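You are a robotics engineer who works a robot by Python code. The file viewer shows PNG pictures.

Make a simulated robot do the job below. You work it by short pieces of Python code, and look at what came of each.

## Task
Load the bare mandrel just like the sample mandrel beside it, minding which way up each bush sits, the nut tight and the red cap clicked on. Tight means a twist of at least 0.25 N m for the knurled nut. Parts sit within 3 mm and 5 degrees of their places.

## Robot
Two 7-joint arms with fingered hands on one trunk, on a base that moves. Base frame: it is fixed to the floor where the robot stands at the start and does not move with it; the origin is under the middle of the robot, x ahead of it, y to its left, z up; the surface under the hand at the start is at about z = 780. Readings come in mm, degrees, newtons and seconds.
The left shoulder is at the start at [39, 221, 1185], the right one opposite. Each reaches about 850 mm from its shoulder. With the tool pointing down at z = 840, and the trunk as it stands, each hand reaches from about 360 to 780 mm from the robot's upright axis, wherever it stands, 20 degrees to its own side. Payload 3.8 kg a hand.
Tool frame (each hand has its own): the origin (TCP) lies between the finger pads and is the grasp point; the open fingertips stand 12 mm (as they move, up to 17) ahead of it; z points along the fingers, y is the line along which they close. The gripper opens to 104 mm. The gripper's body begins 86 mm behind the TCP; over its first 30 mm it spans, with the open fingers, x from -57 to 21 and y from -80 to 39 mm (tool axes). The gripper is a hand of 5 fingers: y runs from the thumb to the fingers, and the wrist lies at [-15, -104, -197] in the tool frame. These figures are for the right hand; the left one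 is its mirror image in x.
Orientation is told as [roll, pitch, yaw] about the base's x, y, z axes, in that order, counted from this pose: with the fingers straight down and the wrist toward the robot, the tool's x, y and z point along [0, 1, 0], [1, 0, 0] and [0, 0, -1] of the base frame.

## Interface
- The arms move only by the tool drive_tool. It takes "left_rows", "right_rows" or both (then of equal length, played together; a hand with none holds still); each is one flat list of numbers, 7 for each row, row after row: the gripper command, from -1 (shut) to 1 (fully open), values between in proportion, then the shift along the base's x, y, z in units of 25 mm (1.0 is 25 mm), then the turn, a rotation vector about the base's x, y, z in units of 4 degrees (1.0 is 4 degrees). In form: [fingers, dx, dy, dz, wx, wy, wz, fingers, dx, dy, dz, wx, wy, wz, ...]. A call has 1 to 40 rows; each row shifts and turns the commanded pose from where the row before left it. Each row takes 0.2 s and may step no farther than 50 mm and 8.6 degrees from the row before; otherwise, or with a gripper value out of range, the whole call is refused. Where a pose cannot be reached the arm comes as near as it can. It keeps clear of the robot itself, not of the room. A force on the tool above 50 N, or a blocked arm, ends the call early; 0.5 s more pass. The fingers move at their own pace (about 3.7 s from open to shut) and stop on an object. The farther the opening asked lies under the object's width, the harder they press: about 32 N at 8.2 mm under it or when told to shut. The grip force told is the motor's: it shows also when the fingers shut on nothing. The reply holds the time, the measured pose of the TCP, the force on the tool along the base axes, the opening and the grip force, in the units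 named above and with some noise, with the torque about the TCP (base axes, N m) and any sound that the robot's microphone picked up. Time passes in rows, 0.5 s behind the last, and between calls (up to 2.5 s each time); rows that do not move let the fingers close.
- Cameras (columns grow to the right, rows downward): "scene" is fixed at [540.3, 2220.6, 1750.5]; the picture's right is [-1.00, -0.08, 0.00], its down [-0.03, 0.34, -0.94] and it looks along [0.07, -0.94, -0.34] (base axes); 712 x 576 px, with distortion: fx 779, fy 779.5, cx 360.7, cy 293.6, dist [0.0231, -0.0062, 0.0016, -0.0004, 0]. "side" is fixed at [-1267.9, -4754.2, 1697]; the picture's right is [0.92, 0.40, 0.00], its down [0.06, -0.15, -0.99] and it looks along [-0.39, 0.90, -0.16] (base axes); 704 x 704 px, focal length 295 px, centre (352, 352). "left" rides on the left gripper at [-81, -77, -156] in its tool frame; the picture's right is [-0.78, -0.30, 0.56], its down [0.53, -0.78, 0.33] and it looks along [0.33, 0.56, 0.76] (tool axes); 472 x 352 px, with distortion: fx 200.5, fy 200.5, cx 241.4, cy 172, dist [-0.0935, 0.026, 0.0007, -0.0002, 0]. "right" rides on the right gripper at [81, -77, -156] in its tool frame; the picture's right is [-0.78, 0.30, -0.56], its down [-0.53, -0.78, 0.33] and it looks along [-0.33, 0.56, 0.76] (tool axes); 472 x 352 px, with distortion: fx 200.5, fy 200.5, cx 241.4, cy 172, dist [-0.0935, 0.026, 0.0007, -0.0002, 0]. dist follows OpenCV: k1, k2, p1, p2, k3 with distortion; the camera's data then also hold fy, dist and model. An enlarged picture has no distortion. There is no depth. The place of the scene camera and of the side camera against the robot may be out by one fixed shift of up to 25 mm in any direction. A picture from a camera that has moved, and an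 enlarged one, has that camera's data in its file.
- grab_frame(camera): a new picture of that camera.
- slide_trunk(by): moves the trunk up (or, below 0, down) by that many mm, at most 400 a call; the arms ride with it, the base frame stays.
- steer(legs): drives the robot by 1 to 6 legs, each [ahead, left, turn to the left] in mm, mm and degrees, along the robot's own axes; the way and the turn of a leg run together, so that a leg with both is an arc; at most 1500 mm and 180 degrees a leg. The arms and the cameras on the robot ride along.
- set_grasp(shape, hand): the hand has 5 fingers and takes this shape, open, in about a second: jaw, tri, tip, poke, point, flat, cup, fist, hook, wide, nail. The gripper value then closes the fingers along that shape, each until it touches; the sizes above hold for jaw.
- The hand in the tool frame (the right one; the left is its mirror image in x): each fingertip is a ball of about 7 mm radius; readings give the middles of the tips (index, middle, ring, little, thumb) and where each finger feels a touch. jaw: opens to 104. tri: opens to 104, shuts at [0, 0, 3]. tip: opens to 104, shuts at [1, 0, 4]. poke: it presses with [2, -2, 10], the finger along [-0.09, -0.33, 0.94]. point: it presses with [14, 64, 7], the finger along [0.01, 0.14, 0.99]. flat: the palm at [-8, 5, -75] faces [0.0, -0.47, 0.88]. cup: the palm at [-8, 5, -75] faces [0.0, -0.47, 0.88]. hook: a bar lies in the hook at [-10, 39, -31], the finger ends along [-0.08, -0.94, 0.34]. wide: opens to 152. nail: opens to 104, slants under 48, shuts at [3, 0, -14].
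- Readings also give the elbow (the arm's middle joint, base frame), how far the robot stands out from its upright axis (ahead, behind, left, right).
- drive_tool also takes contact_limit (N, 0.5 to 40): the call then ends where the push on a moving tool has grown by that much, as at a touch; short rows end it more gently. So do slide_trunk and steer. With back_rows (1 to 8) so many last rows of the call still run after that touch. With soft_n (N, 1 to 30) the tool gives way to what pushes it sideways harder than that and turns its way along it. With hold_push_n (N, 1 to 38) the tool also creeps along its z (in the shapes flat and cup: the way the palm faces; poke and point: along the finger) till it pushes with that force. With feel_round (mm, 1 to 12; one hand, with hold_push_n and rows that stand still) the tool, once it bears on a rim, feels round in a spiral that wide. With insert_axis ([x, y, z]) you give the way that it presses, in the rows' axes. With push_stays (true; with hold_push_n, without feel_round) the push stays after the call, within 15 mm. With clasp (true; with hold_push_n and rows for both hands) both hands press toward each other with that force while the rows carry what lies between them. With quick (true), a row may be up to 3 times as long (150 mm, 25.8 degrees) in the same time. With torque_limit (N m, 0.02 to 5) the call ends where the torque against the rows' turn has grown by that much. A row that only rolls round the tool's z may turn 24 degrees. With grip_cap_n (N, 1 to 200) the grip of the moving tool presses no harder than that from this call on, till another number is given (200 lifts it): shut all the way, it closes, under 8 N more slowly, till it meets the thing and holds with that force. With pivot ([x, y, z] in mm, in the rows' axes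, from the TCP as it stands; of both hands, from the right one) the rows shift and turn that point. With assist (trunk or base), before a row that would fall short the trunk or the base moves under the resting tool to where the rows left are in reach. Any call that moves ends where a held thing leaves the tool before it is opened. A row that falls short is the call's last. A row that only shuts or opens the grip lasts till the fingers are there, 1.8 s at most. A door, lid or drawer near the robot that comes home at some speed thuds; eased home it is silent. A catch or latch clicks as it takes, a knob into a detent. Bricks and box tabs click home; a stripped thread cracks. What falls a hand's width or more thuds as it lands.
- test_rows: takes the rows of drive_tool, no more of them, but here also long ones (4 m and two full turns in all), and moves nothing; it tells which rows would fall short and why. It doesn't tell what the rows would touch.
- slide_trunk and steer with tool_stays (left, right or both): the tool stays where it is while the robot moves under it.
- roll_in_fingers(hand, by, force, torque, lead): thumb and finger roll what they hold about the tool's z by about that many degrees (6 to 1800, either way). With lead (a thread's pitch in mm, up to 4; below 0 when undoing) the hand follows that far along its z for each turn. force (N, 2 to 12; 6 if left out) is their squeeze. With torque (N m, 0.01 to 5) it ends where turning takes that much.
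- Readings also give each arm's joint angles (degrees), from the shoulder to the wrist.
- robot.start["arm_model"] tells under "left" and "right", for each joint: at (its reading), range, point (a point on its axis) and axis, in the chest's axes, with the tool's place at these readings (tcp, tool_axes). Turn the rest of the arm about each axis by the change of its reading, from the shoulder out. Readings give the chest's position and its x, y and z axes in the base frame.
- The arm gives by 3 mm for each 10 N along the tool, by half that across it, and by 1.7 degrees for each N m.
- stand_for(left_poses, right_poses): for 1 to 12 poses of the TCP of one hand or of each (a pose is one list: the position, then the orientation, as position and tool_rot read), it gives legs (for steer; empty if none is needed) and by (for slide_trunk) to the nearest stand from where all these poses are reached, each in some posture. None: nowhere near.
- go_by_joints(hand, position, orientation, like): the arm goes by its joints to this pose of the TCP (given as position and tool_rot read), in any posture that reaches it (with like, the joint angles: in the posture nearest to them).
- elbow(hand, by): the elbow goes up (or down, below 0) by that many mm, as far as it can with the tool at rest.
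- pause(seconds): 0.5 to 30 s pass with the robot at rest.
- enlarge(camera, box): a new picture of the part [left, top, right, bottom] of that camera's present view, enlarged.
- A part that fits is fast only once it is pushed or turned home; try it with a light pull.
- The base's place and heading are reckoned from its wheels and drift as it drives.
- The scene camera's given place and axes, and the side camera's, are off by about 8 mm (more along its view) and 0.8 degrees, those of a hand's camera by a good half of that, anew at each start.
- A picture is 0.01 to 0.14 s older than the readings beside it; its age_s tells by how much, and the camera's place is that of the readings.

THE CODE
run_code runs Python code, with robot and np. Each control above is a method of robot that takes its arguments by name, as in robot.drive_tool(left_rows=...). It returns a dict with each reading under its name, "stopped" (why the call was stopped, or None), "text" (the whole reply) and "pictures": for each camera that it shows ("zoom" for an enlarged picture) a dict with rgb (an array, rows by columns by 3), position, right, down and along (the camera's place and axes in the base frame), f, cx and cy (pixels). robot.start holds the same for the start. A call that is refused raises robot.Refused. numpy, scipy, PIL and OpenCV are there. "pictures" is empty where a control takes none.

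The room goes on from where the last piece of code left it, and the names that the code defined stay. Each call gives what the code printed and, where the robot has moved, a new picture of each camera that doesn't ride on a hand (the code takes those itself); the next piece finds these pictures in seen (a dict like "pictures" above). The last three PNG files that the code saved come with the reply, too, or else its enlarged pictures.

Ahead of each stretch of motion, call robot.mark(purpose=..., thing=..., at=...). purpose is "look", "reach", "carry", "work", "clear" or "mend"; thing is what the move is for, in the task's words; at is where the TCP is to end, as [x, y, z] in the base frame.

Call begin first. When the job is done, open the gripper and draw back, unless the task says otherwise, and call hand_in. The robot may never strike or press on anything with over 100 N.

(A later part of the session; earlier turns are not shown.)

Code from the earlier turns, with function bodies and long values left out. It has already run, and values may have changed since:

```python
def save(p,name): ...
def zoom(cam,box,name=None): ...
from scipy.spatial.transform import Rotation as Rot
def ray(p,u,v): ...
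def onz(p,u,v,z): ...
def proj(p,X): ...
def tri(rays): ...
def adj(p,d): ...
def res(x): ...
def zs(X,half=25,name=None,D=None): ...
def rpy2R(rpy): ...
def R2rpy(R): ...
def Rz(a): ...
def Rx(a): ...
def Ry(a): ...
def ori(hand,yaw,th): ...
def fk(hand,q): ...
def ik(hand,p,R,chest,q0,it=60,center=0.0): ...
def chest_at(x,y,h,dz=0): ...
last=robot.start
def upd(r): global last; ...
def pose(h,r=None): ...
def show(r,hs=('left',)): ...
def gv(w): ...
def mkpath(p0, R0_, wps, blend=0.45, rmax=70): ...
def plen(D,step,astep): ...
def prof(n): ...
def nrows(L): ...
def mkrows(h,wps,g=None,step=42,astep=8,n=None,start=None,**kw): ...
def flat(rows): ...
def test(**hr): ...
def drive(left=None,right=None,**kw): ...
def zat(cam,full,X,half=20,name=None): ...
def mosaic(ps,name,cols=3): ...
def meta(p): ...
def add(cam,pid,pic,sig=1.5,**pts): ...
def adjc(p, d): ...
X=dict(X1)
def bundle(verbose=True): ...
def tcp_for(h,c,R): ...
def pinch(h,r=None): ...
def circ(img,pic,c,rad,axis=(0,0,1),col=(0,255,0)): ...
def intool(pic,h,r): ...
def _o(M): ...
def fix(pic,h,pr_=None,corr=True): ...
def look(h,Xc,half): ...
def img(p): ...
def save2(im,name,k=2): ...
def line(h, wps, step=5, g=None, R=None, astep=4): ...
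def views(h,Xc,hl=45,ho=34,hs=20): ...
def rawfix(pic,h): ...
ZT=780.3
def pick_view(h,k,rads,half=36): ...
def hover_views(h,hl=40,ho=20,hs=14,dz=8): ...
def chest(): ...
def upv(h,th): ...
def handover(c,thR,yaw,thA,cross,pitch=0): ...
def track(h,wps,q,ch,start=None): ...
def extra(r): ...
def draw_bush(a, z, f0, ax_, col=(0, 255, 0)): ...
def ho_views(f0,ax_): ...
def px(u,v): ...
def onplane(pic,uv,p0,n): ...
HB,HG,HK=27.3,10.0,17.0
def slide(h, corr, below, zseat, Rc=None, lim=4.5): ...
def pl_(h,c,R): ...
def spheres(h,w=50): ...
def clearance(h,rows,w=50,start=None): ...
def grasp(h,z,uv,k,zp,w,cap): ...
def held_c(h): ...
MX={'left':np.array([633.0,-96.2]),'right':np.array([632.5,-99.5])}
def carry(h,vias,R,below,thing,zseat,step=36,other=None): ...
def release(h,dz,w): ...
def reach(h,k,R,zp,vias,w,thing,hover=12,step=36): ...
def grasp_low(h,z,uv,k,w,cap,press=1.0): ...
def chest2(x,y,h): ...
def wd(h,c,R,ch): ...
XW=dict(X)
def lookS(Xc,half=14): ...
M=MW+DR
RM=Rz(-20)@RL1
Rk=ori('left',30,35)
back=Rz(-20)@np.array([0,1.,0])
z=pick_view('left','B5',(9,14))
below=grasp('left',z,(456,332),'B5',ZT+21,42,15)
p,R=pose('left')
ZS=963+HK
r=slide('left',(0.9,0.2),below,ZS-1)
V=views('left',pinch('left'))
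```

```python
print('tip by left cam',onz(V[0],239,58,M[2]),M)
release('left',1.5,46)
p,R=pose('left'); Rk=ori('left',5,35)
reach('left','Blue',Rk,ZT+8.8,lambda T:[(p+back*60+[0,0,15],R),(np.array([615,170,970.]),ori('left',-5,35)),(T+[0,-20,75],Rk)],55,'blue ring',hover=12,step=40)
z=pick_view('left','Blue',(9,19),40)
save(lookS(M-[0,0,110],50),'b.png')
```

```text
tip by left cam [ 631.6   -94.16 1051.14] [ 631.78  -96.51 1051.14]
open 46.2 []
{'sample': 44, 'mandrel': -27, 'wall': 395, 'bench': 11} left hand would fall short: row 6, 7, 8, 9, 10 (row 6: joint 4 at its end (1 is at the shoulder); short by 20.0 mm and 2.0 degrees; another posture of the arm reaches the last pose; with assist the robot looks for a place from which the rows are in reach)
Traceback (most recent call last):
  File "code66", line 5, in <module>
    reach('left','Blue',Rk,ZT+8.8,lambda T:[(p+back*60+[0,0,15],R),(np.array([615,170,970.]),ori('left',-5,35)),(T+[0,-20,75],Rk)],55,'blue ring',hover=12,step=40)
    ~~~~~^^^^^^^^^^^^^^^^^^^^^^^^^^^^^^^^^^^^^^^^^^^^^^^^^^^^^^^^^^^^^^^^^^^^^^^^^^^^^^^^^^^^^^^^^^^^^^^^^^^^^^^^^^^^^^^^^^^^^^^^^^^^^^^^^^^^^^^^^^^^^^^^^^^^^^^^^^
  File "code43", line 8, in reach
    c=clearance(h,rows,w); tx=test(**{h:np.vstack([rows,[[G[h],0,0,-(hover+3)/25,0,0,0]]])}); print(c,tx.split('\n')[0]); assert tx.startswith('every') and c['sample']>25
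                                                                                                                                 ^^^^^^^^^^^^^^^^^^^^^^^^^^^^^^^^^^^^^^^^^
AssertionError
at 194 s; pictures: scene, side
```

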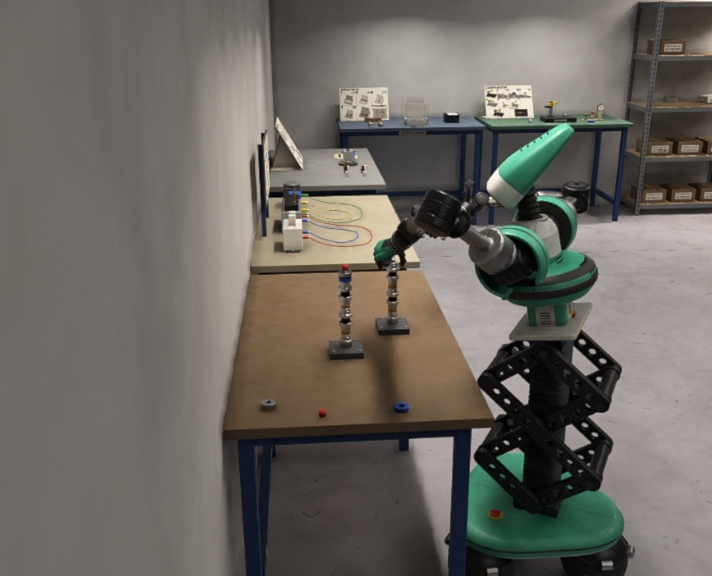

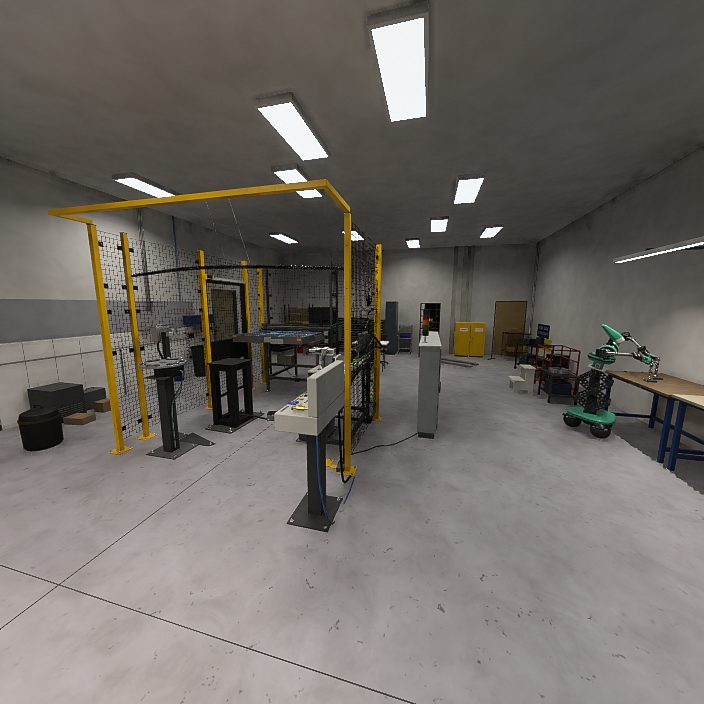

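```python
def mind(h,rows,start=None):
    p,R=start or pose(h); cp,cR=chest(); s=cp+cR@[39.7,221 if h=='left' else -221,0]; out=[]
    for row in rows:
        p=p+row[1:4]*25; R=Rot.from_rotvec(np.radians(row[4:]*4)).as_matrix()@R
        out.append(np.linalg.norm(p+R@[15 if h=='left' else -15,-104,-197]-s))
    return round(min(out)),round(max(out))
p,R=pose('left')
for via,yv,tv,yk,tk in(([635,130,930],-10,28,0,22),([640,120,900],-10,28,0,22),([650,130,1060],-25,28,-5,22),([635,150,1000],-20,20,0,20)):
    Rk=ori('left',yk,tk); T=tcp_for('left',np.r_[X['Blue'][:2],ZT+8.8],Rk)
    rows=mkrows('left',[(p+back*58+[0,0,0],R),(np.array(via,float),ori('left',yv,tv)),(T+[5,-30,70],Rk),(T,Rk)],step=40)
    print(via,mind('left',rows),clearance('left',rows,55),test(left=rows).split('\n')[0][:200])
```

```text
[635, 130, 930] (245, 380) {'sample': 41, 'mandrel': -27, 'wall': 392, 'bench': -1} left hand would fall short: row 7 (row 7: joint 4 at its end (1 is at the shoulder); short by 10.0 mm and 1.0 degrees; another posture of the arm reaches the last pose; with assist the robot looks for
[640, 120, 900] (251, 380) {'sample': 39, 'mandrel': -27, 'wall': 391, 'bench': -1} every row is in reach
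[650, 130, 1060] (293, 391) {'sample': 32, 'mandrel': -27, 'wall': 368, 'bench': -1} every row is in reach
[635, 150, 1000] (261, 374) {'sample': 37, 'mandrel': -27, 'wall': 386, 'bench': -1} every row is in reach
at 194 s; pictures: scene, side
```

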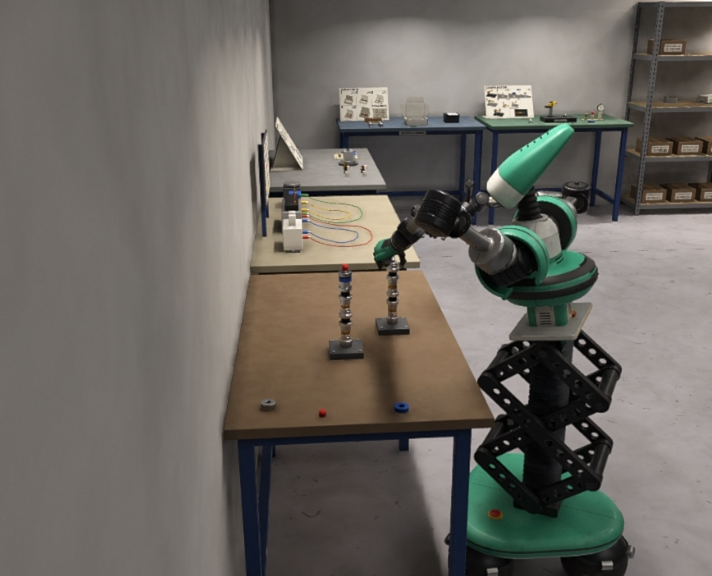

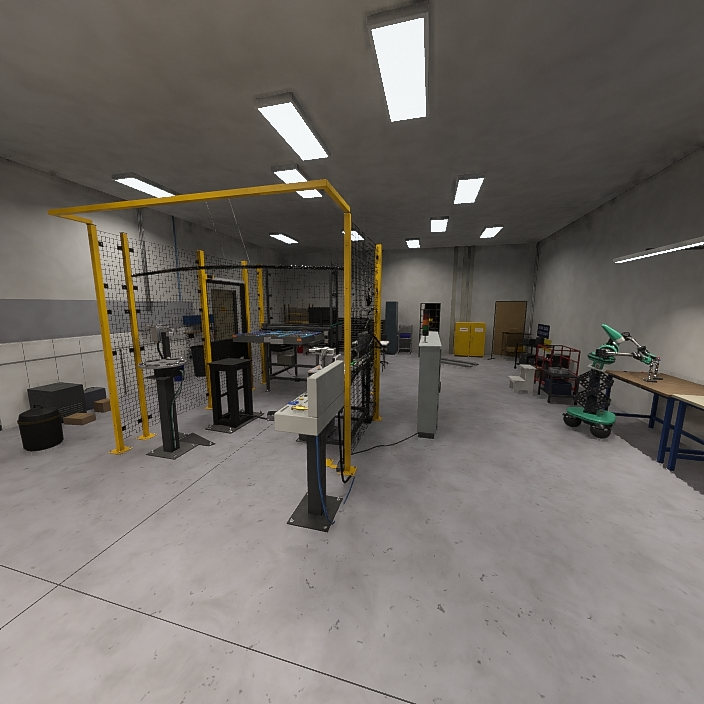

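```python
Rk=ori('left',-5,22)
reach('left','Blue',Rk,ZT+8.8,lambda T:[(p+back*60+[0,0,12],R),(np.array([638,145,1035.]),ori('left',-22,22)),(T+[5,-30,70],Rk)],55,'blue ring',hover=12,step=38)
z=pick_view('left','Blue',(9,19),40)
save(lookS(M-[0,0,110],50),'b.png')
```

```text
{'sample': 37, 'mandrel': -27, 'wall': 381, 'bench': 11} every row is in reach
t 198.9 stopped: None
left pos [585.8, 447.3, 805.7] rot [-21.9, -0.3, -5.0] F [-1.6, -0.2, -0.6] M [0.0, -0.01, -0.02] w 52.9 gf 0.0
   tips [[0.3, 34.4, 3.7], [9.2, -4.2, -47.9], [25.0, -7.2, -56.0], [36.0, -8.3, -62.1], [1.4, -35.6, 3.0]] q [-19.8, 17.9, 70.2, 114.1, 74.2, -89.5, -18.9] elbow [224.5, 376.5, 873.4]
   left joints allow a turn about the tool's z of : [160.0, -170.0]
aim [582.62 443.7  792.1 ]
pred px*2 [468.42 340.9 ]
at 199 s; pictures: scene, side, a.png, b.png
```

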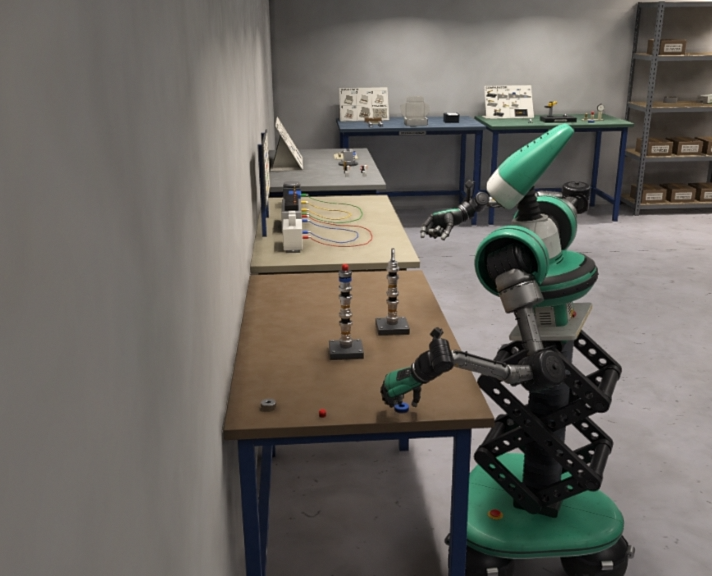

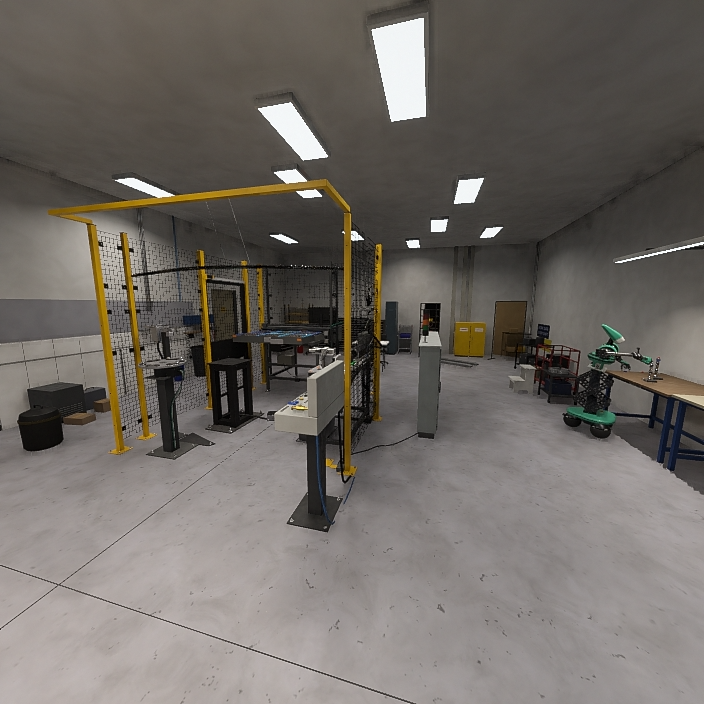

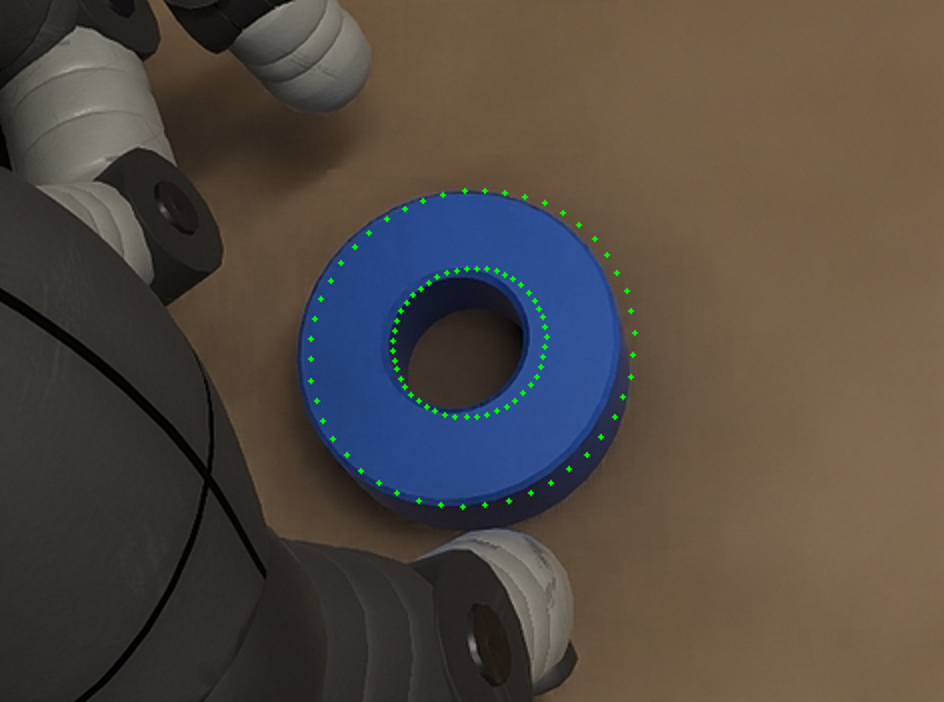

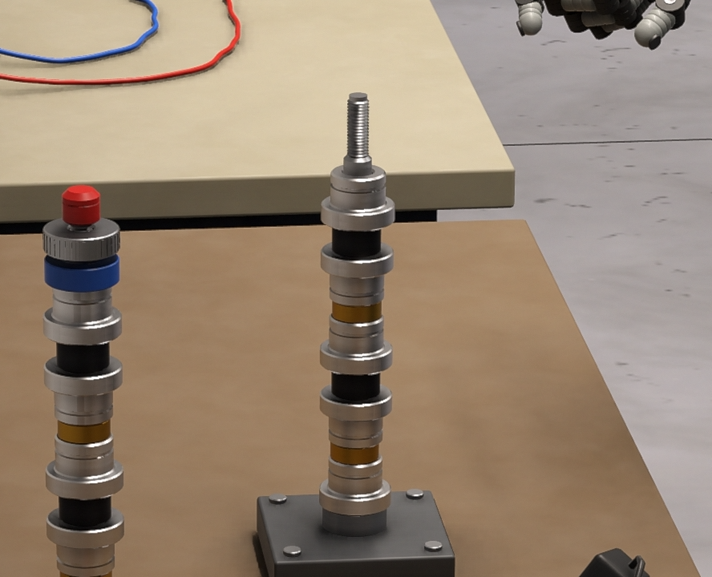

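```python
below,a0=grasp_low('left',z,(457,341),'Blue',50,11,press=0.5); print(below)
t=last.get('left_touch'); assert t and t[0] and t[4] and last['left_gripper_width']>28
p,R=pose('left'); ZS=963+HK+27.6; RB=Rz(-22)@Ry(-2)@ori('left',0,22); MX['left']=np.array([630.6,-94.2])
carry('left',lambda T:[(p+[3,-10,90],R),(np.array([630,150,1075.]),ori('left',-22,22)),(T+[3,40,22],RB)],RB,below,'blue ring',ZS,step=36)
V=hover_views('left',hl=45,ho=24,dz=12)
```

```text
corr [-3.49 -2.33  0.  ] gap 13.597090464669122
t 200.8 stopped: stopped in row 7 (left hand): the force on the tool changed by as much as was asked; the commanded pose now lies on the row's line, as far along as the tool got
left pos [583.1, 442.5, 793.1] rot [-21.9, -0.2, -5.0] F [-0.4, 0.1, 1.3] M [0.01, 0.0, -0.02] w 49.3 gf 0.1
   tips [[0.4, 32.2, 3.4], [9.0, -4.0, -46.7], [24.2, -7.8, -55.0], [35.8, -8.7, -61.4], [0.4, -32.9, 3.1]] q [-20.1, 16.2, 69.2, 114.1, 73.4, -88.3, -20.3] elbow [219.0, 371.0, 867.1]
   left_touch : [None, None, None, None, [4.9, -35.1, 11.1]]
   left joints allow a turn about the tool's z of : [160.0, -170.0]
   stopped in row 7 (left hand) : the force on the tool changed by as much as was asked; the commanded pose now lies on the row's line, as far along as the tool got
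t 203.5 stopped: None
left pos [583.0, 442.7, 793.1] rot [-21.9, -0.2, -5.0] F [-0.3, 0.4, 3.2] M [-0.01, 0.1, -0.04] w 32.8 gf 8.1
   tips [[0.2, 22.6, 4.2], [8.1, -3.2, -56.9], [24.5, -5.0, -64.0], [37.0, -6.6, -68.3], [-0.9, -25.9, 3.0]] q [-20.1, 16.2, 69.2, 114.0, 73.4, -88.3, -20.3] elbow [219.0, 371.0, 867.1]
   left_touch : [[-1.1, 16.8, 3.5], None, None, None, [0.4, -23.0, 7.0]]
   left joints allow a turn about the tool's z of : [160.0, -170.0]
12.800000000000068
{'sample': 73, 'mandrel': -5, 'wall': 389, 'bench': 4} every row is in reach
t 208.4 stopped: None
left pos [631.4, -91.6, 1073.1] rot [-22.1, -1.9, -22.2] F [0.5, -0.5, -0.4] M [0.0, -0.02, -0.02] w 31.7 gf 10.8
   tips [[-0.1, 21.2, 4.1], [7.8, -2.8, -58.0], [24.7, -5.3, -64.9], [36.4, -5.6, -69.5], [0.2, -25.4, 3.9]] q [-19.9, 136.7, 53.2, 123.0, 95.5, -44.9, 83.9] elbow [496.5, 349.5, 1295.4]
   left_touch : [[1.0, 16.9, 3.0], None, None, None, [-1.4, -19.7, 3.2]]
   left joints allow a turn about the tool's z of : [140.0, -50.0]
aim [ 632.85  -92.67 1075.94]
px per mm for +x,+y: [-4.89 -5.12] [-5.78  5.13] +z [-1.58 -3.02]
px per mm for +x,+y: [ 3.04 -5.93] [-6.51  2.54] +z [-6.59 -5.54]
px per mm for +x,+y: [-5.04 -0.09] [-0.22  1.43] +z [ 0.04 -4.85]
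at 208 s; pictures: scene, side, a.png, b.png, c.png
```

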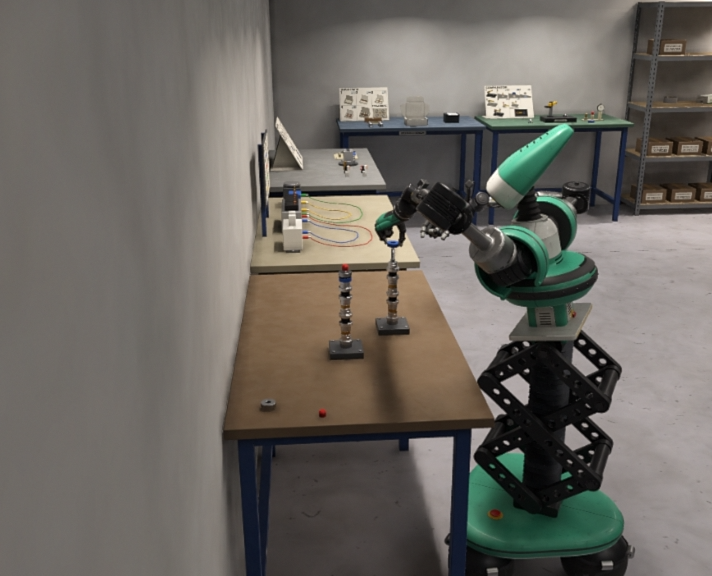

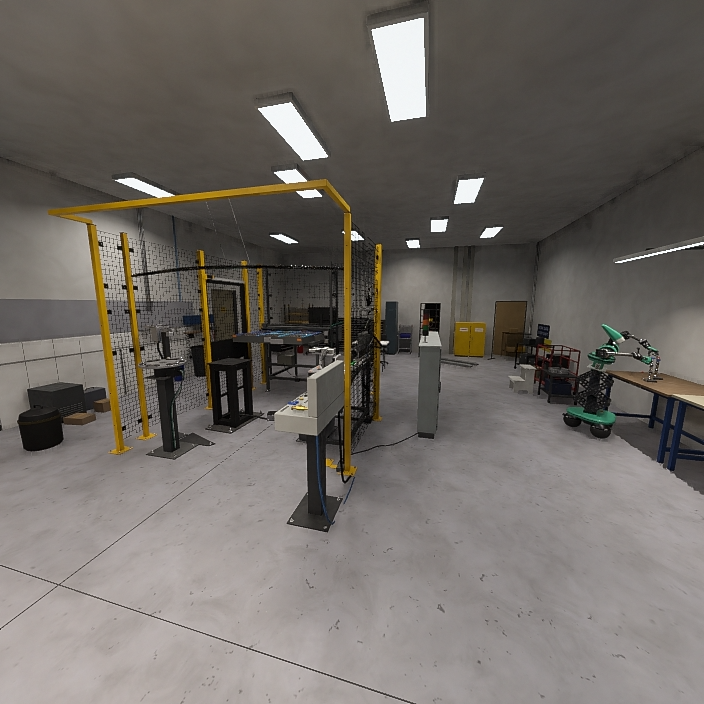

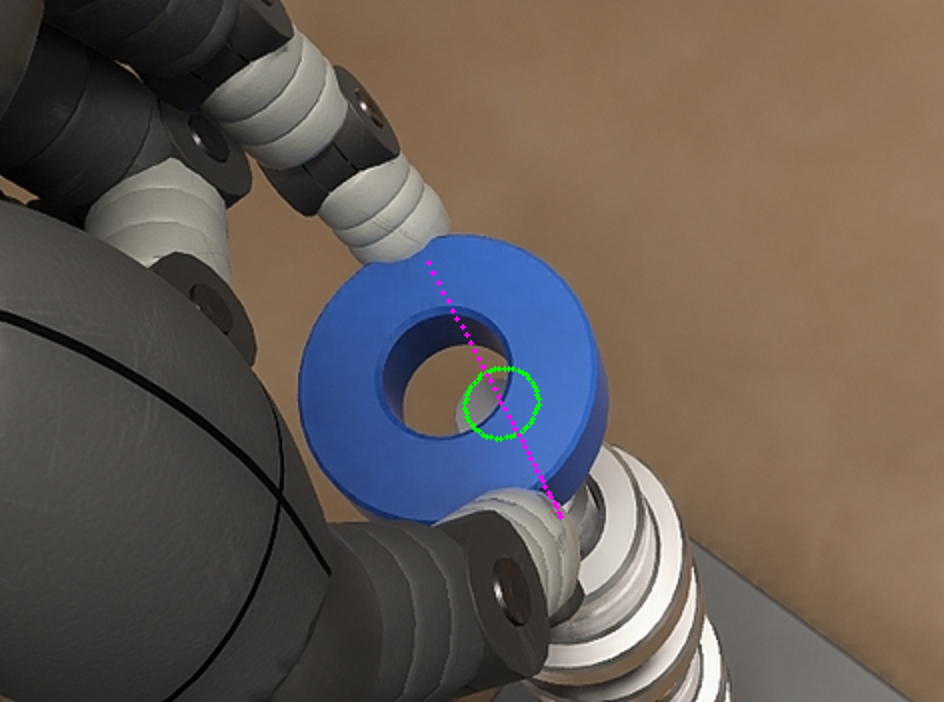

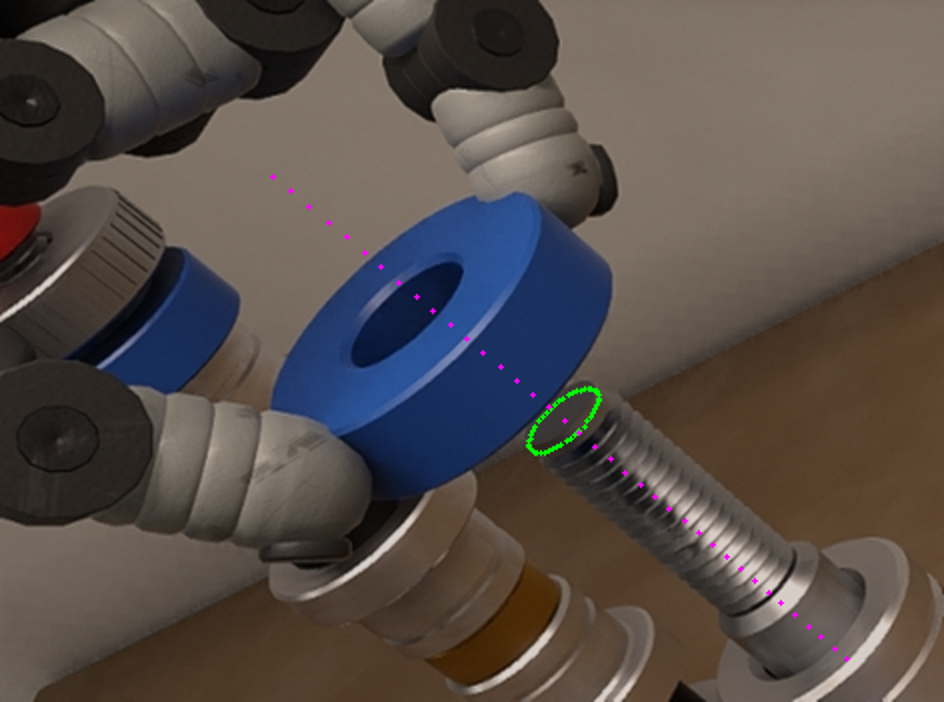

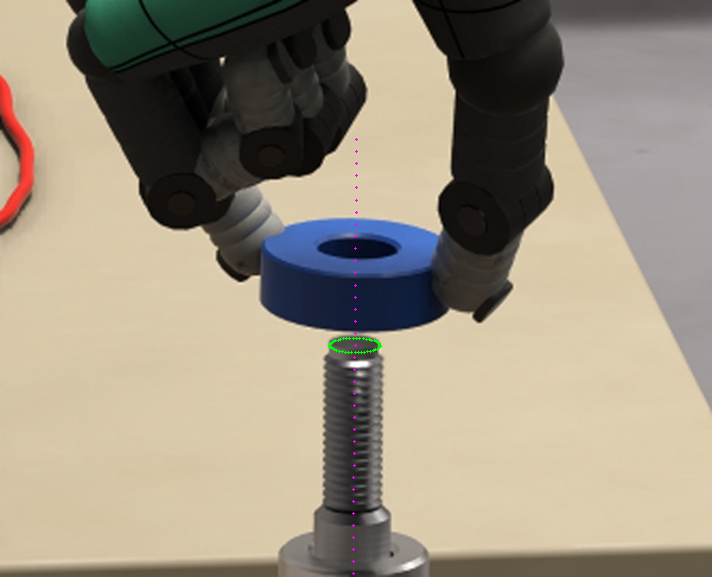

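```python
p,R=pose('left'); a=p+[0.7,-2.8,-5]
rows=np.vstack([line('left',[a],step=3),line('left',[a,np.r_[a[:2],ZS+below+6]])[2:],[[-1,0,0,-0.1,0,0,0]]*4])
print(rows[:,1:4].sum(0)*25+p)
r=drive(left=rows,contact_limit=5); show(r); print('underside',pose('left')[0][2]-below,ZS)
V=views('left',pinch('left'))
```

```text
[ 632.1  -94.4 1016.4]
t 212.3 stopped: stopped in row 15 (left hand): the force on the tool changed by as much as was asked; the commanded pose now lies on the row's line, as far along as the tool got
left pos [631.9, -94.4, 1021.3] rot [-22.1, -1.9, -22.2] F [-0.5, -0.1, 1.8] M [0.02, 0.02, 0.02] w 33.1 gf 11.3
   tips [[-0.1, 21.2, 4.1], [7.8, -2.8, -58.0], [24.7, -5.3, -64.9], [36.4, -5.6, -69.5], [0.0, -25.7, 2.7]] q [-26.6, 136.7, 51.8, 126.2, 82.3, -42.2, 93.0] elbow [512.8, 344.7, 1278.9]
   left_touch : [[1.2, 16.9, 3.0], None, None, None, [-1.2, -20.5, 3.5]]
   left joints allow a turn about the tool's z of : [30.0, -50.0]
   stopped in row 15 (left hand) : the force on the tool changed by as much as was asked; the commanded pose now lies on the row's line, as far along as the tool got
underside 1008.4999999999999 1007.6
at 212 s; pictures: scene, side, v.png
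```

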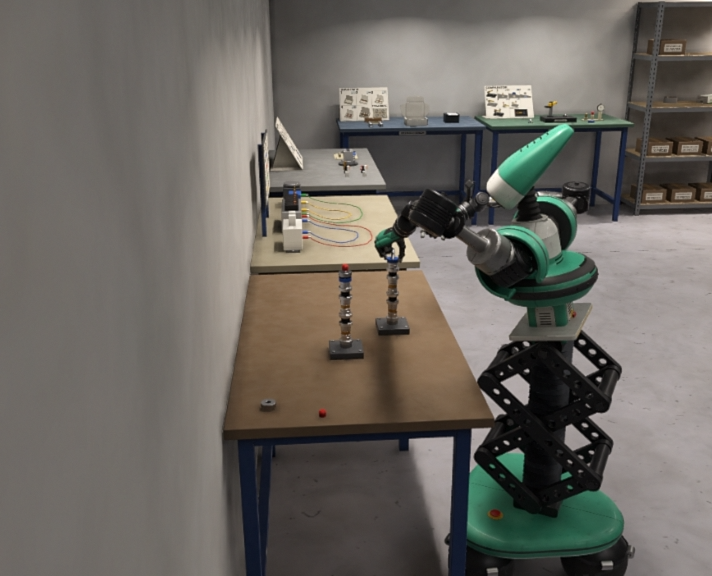

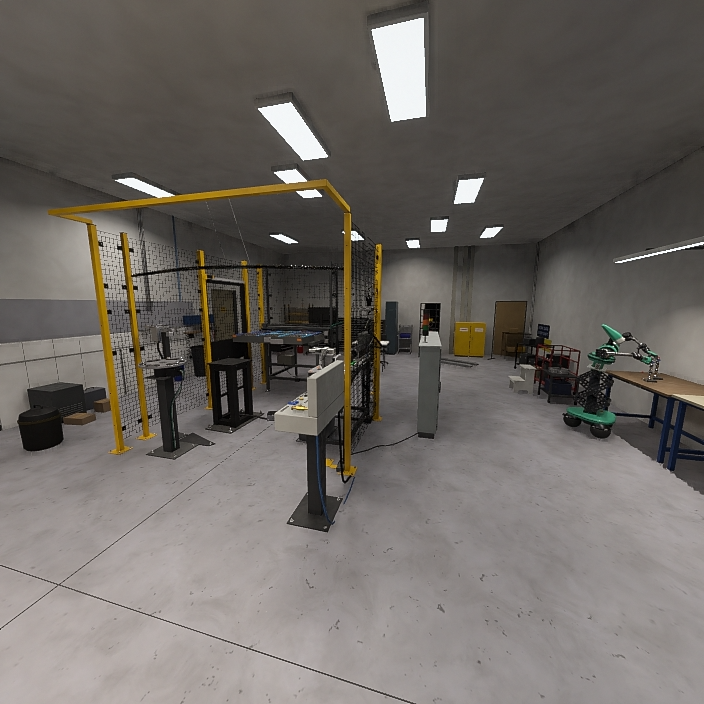

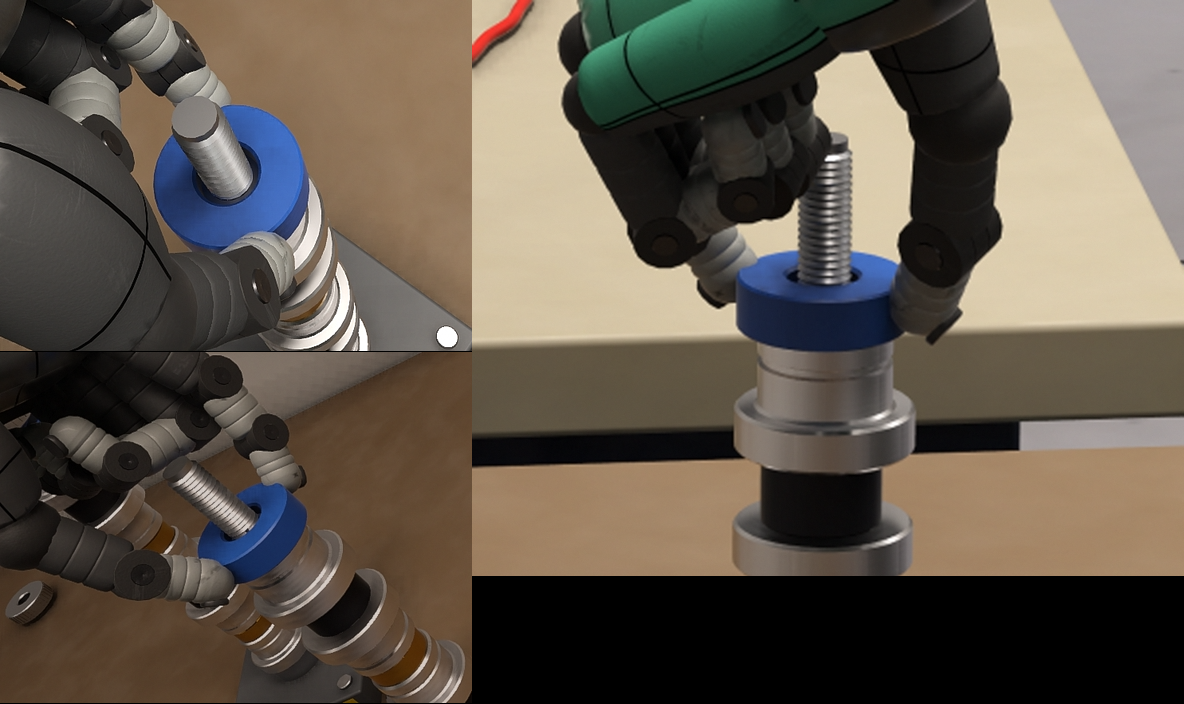

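```python
print('tip by left cam',onz(V[0],195,118,M[2]))
r=drive(left=[[gv(55),0,0,0,0,0,0]]); print(r['left_gripper_width'],extra(r))
p,R=pose('left'); Rk=ori('left',28,0); X['nut']=XW['nut']+[-3.6,2.5,0]
reach('left','nut',Rk,ZT+10.5,lambda T:[(p+back*40+[0,0,50],R),(np.array([665,190,1075.]),ori('left',0,10)),(T+[-25,-20,80],Rk)],55,'knurled nut',hover=14,step=40)
z=pick_view('left','nut',(7,19),40)
save(lookS(X['nut'],16),'b.png')
```

```text
tip by left cam [ 631.39  -94.37 1051.14]
53.8 [('left_mean force', [-0.2, 0.34, 0.53]), ('right_mean force', [0.0, 0.05, 0.07])]
{'sample': 42, 'mandrel': -28, 'wall': 57, 'bench': 15} every row is in reach
t 218.7 stopped: None
left pos [928.9, 452.8, 808.7] rot [0.0, 0.0, 28.0] F [-0.3, -1.0, -0.9] M [-0.01, -0.01, 0.02] w 53.8 gf 0.1
   tips [[-0.5, 33.4, 4.4], [8.5, -3.4, -46.9], [24.6, -6.6, -55.0], [35.8, -9.4, -62.5], [-0.1, -34.7, 2.2]] q [-55.0, 117.4, 27.5, 60.3, 89.1, -34.5, 55.0] elbow [531.1, 408.4, 1142.5]
   left joints allow a turn about the tool's z of : [20.0, -40.0]
aim [927.36 454.69 794.4 ]
pred px*2 [473.   344.78]
at 219 s; pictures: scene, side, a.png, b.png
```

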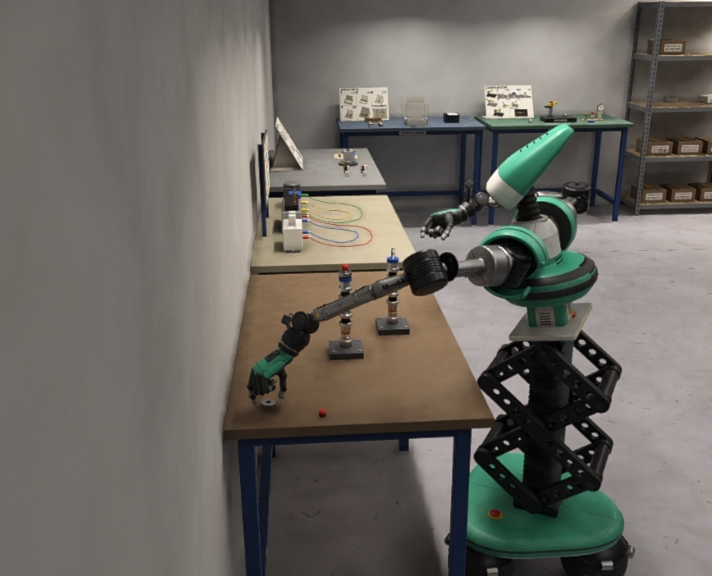

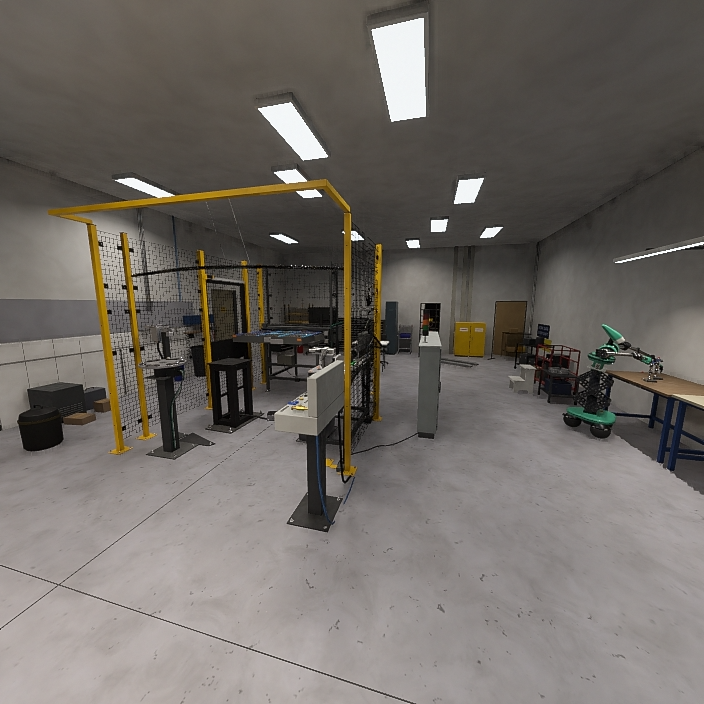

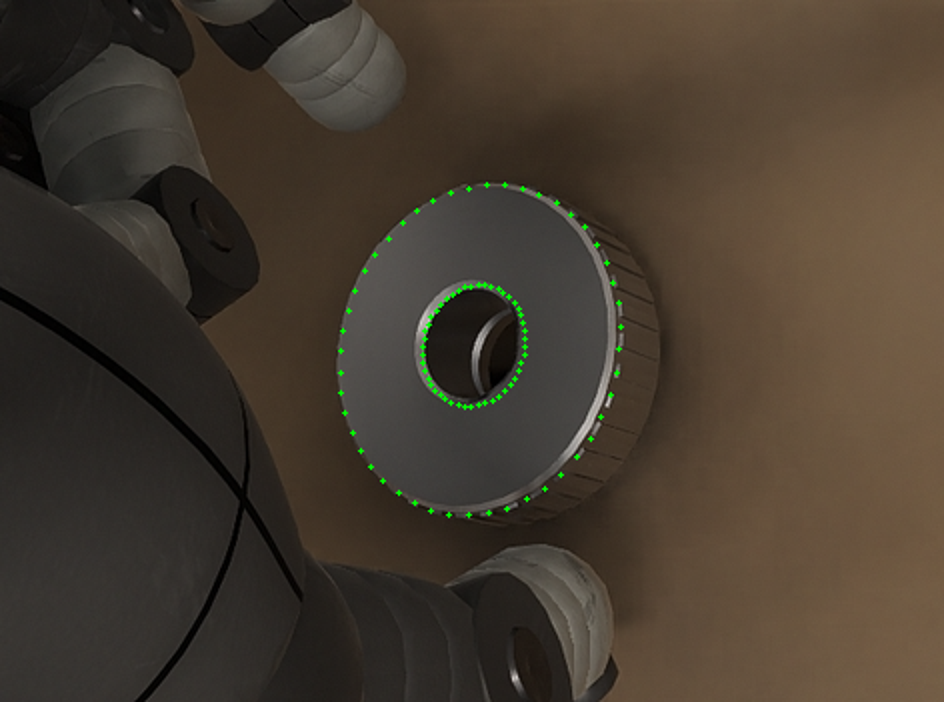

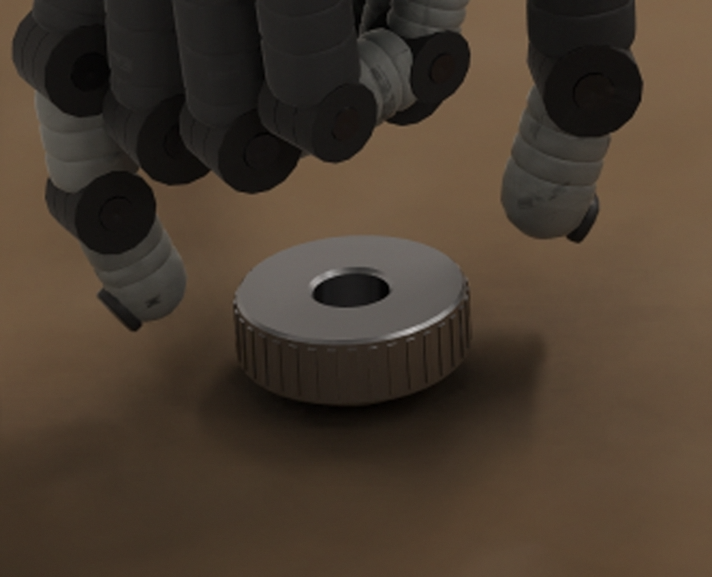

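```python
below=grasp('left',z,(470,343),'nut',ZT+11,50,12); print(below)
p,R=pose('left'); ZS=1020.0; RN=Rz(-15)@Ry(-0.7)@ori('left',0,0); MX['left']=np.array([630.3,-94.8])
carry('left',lambda T:[(p+[-12,-10,90],R),(np.array([690,200,1085.]),ori('left',0,0)),(T+[5,40,22],RN)],RN,below,'knurled nut',1047,step=38)
V=hover_views('left',hl=45,ho=24,dz=12)
```

```text
seen [927.63 454.14 796.02] corr [ -1.95   1.99 -13.8 ]
t 221.3 stopped: None
left pos [924.6, 454.9, 795.8] rot [0.0, -0.1, 28.0] F [-0.4, -0.6, -0.6] M [0.0, -0.01, 0.02] w 30.9 gf 12.0
   tips [[-0.2, 23.2, 3.7], [9.3, -4.4, -53.8], [25.6, -7.1, -60.7], [36.8, -7.7, -66.1], [-0.3, -23.6, 2.9]] q [-56.6, 117.5, 27.1, 60.4, 88.4, -32.7, 56.5] elbow [528.8, 410.9, 1139.1]
   left_touch : [[-0.9, 18.3, 4.4], None, None, None, [0.9, -18.6, 3.1]]
   left joints allow a turn about the tool's z of : [10.0, -40.0]
15.5
{'sample': 49, 'mandrel': -2, 'wall': 65, 'bench': 7} every row is in reach
t 226.5 stopped: None
left pos [628.9, -94.3, 1076.6] rot [0.2, -0.7, -15.1] F [-1.1, 1.0, -0.7] M [-0.02, -0.06, 0.03] w 30.8 gf 11.8
   tips [[-0.2, 23.2, 3.7], [9.0, -3.0, -57.9], [24.6, -5.1, -65.0], [37.3, -5.6, -70.0], [-0.3, -23.6, 2.9]] q [-47.0, 146.7, 86.0, 113.3, 82.6, -88.7, 84.4] elbow [562.0, 274.9, 1246.1]
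   left_touch : [[-0.6, 18.2, 4.3], None, None, None, [1.2, -18.1, 2.5]]
   left joints allow a turn about the tool's z of : [110.0, 0.0]
aim [ 630.56  -94.35 1078.64]
px per mm for +x,+y: [-3.86 -5.47] [-5.21  5.23] +z [-4.06 -1.61]
px per mm for +x,+y: [ 3.04 -5.89] [-6.51  2.54] +z [-6.56 -5.56]
px per mm for +x,+y: [-5.04 -0.09] [-0.22  1.43] +z [ 0.04 -4.85]
at 227 s; pictures: scene, side, a.png, b.png, c.png
```

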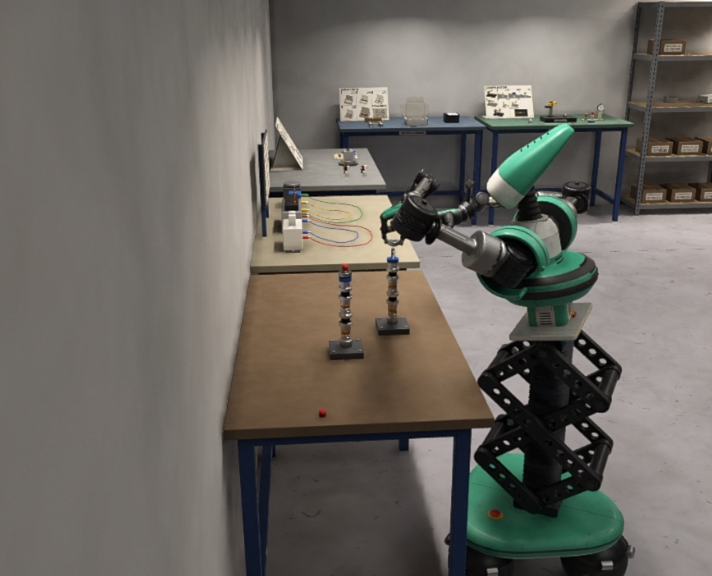

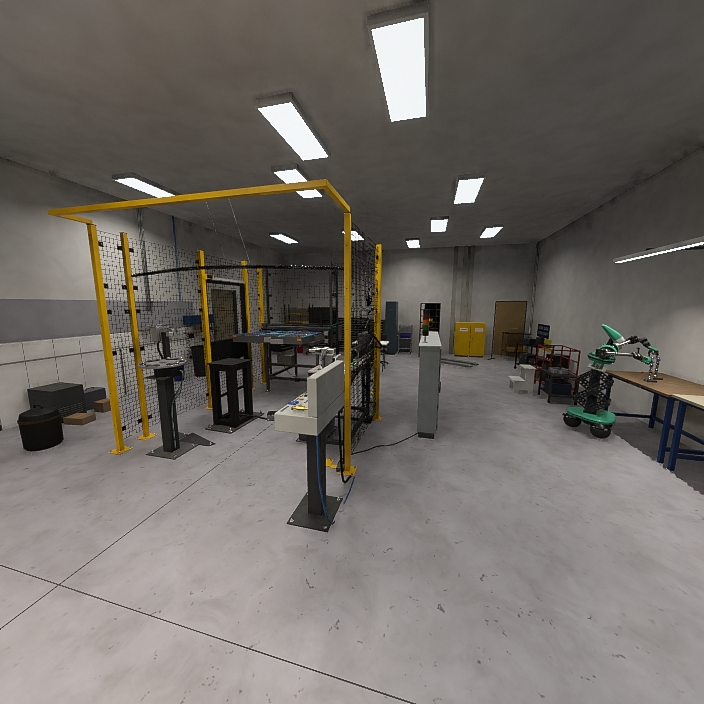

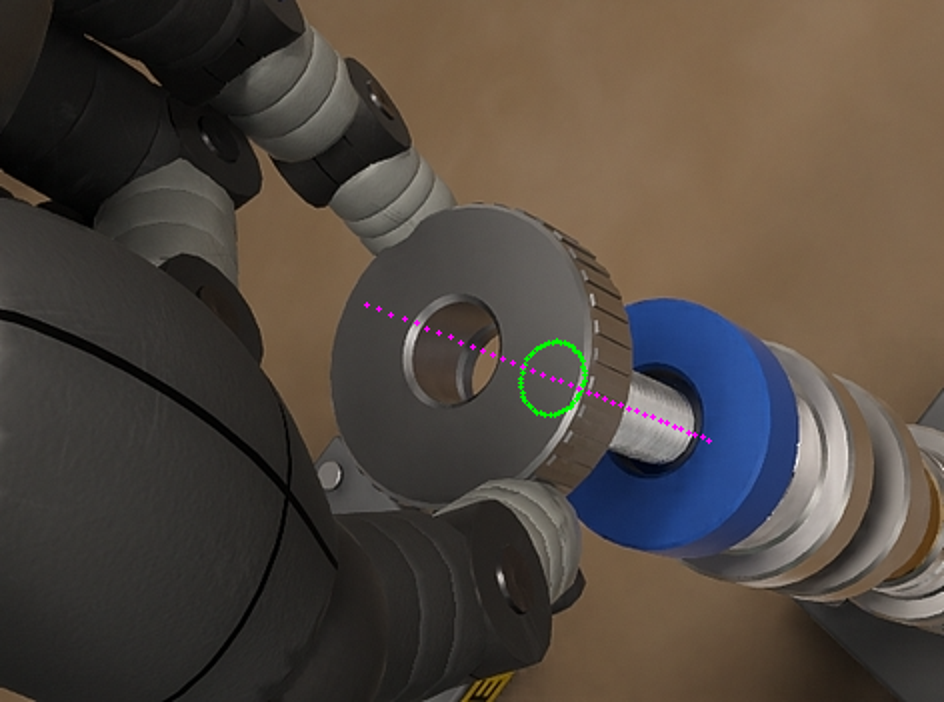

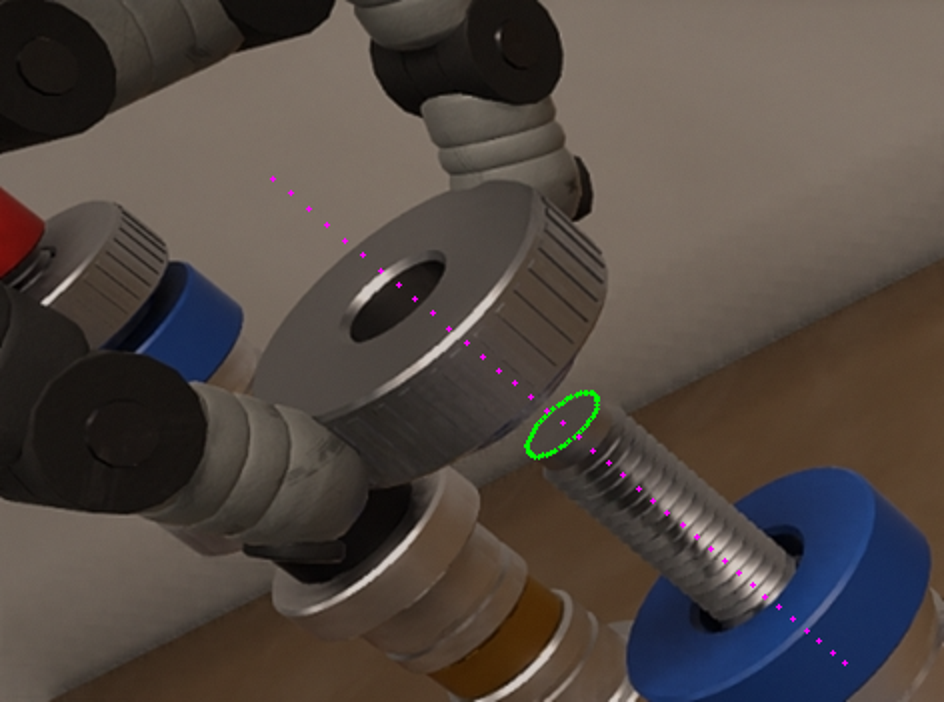

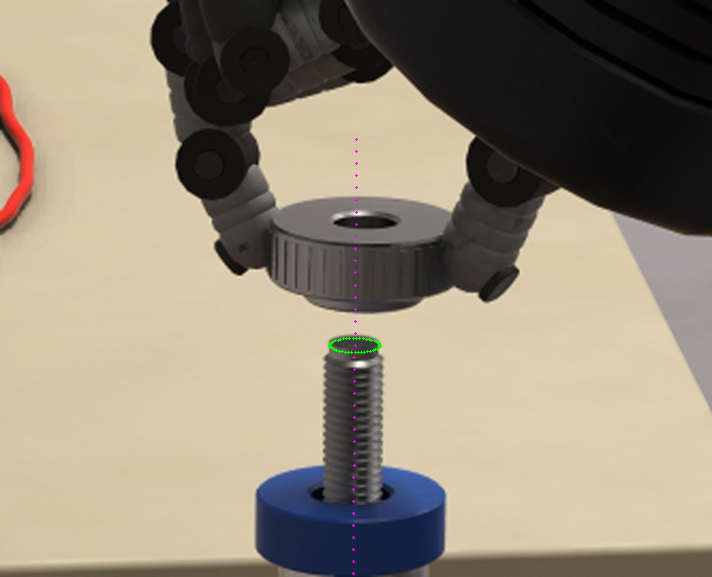

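```python
ctop,e=tri([ray(V[0],*px(451,350)),ray(V[1],*px(392,296)),ray(V[2],366,220)]); print(ctop-M,e)
zs_=lookS(ctop-[0,0,10],9); zr=look('right',ctop-[0,0,4],15); zl=look('left',ctop-[0,0,3],28)
for z_,n,k in((zl,'a.png',2),(zr,'b.png',2),(zs_,'c.png',1)):
    a=img(z_); circ(a,z_,ctop,18.3); circ(a,z_,ctop,7.2); circ(a,z_,ctop-[0,0,11.5],19.3,col=(255,255,0)); save2(a,n,k)
```

```text
[-1.99  0.23 25.49] [np.float64(0.44456696848677907), np.float64(0.5856047074722909), np.float64(0.3474850769662777)]
at 227 s; pictures: a.png, b.png, c.png
```

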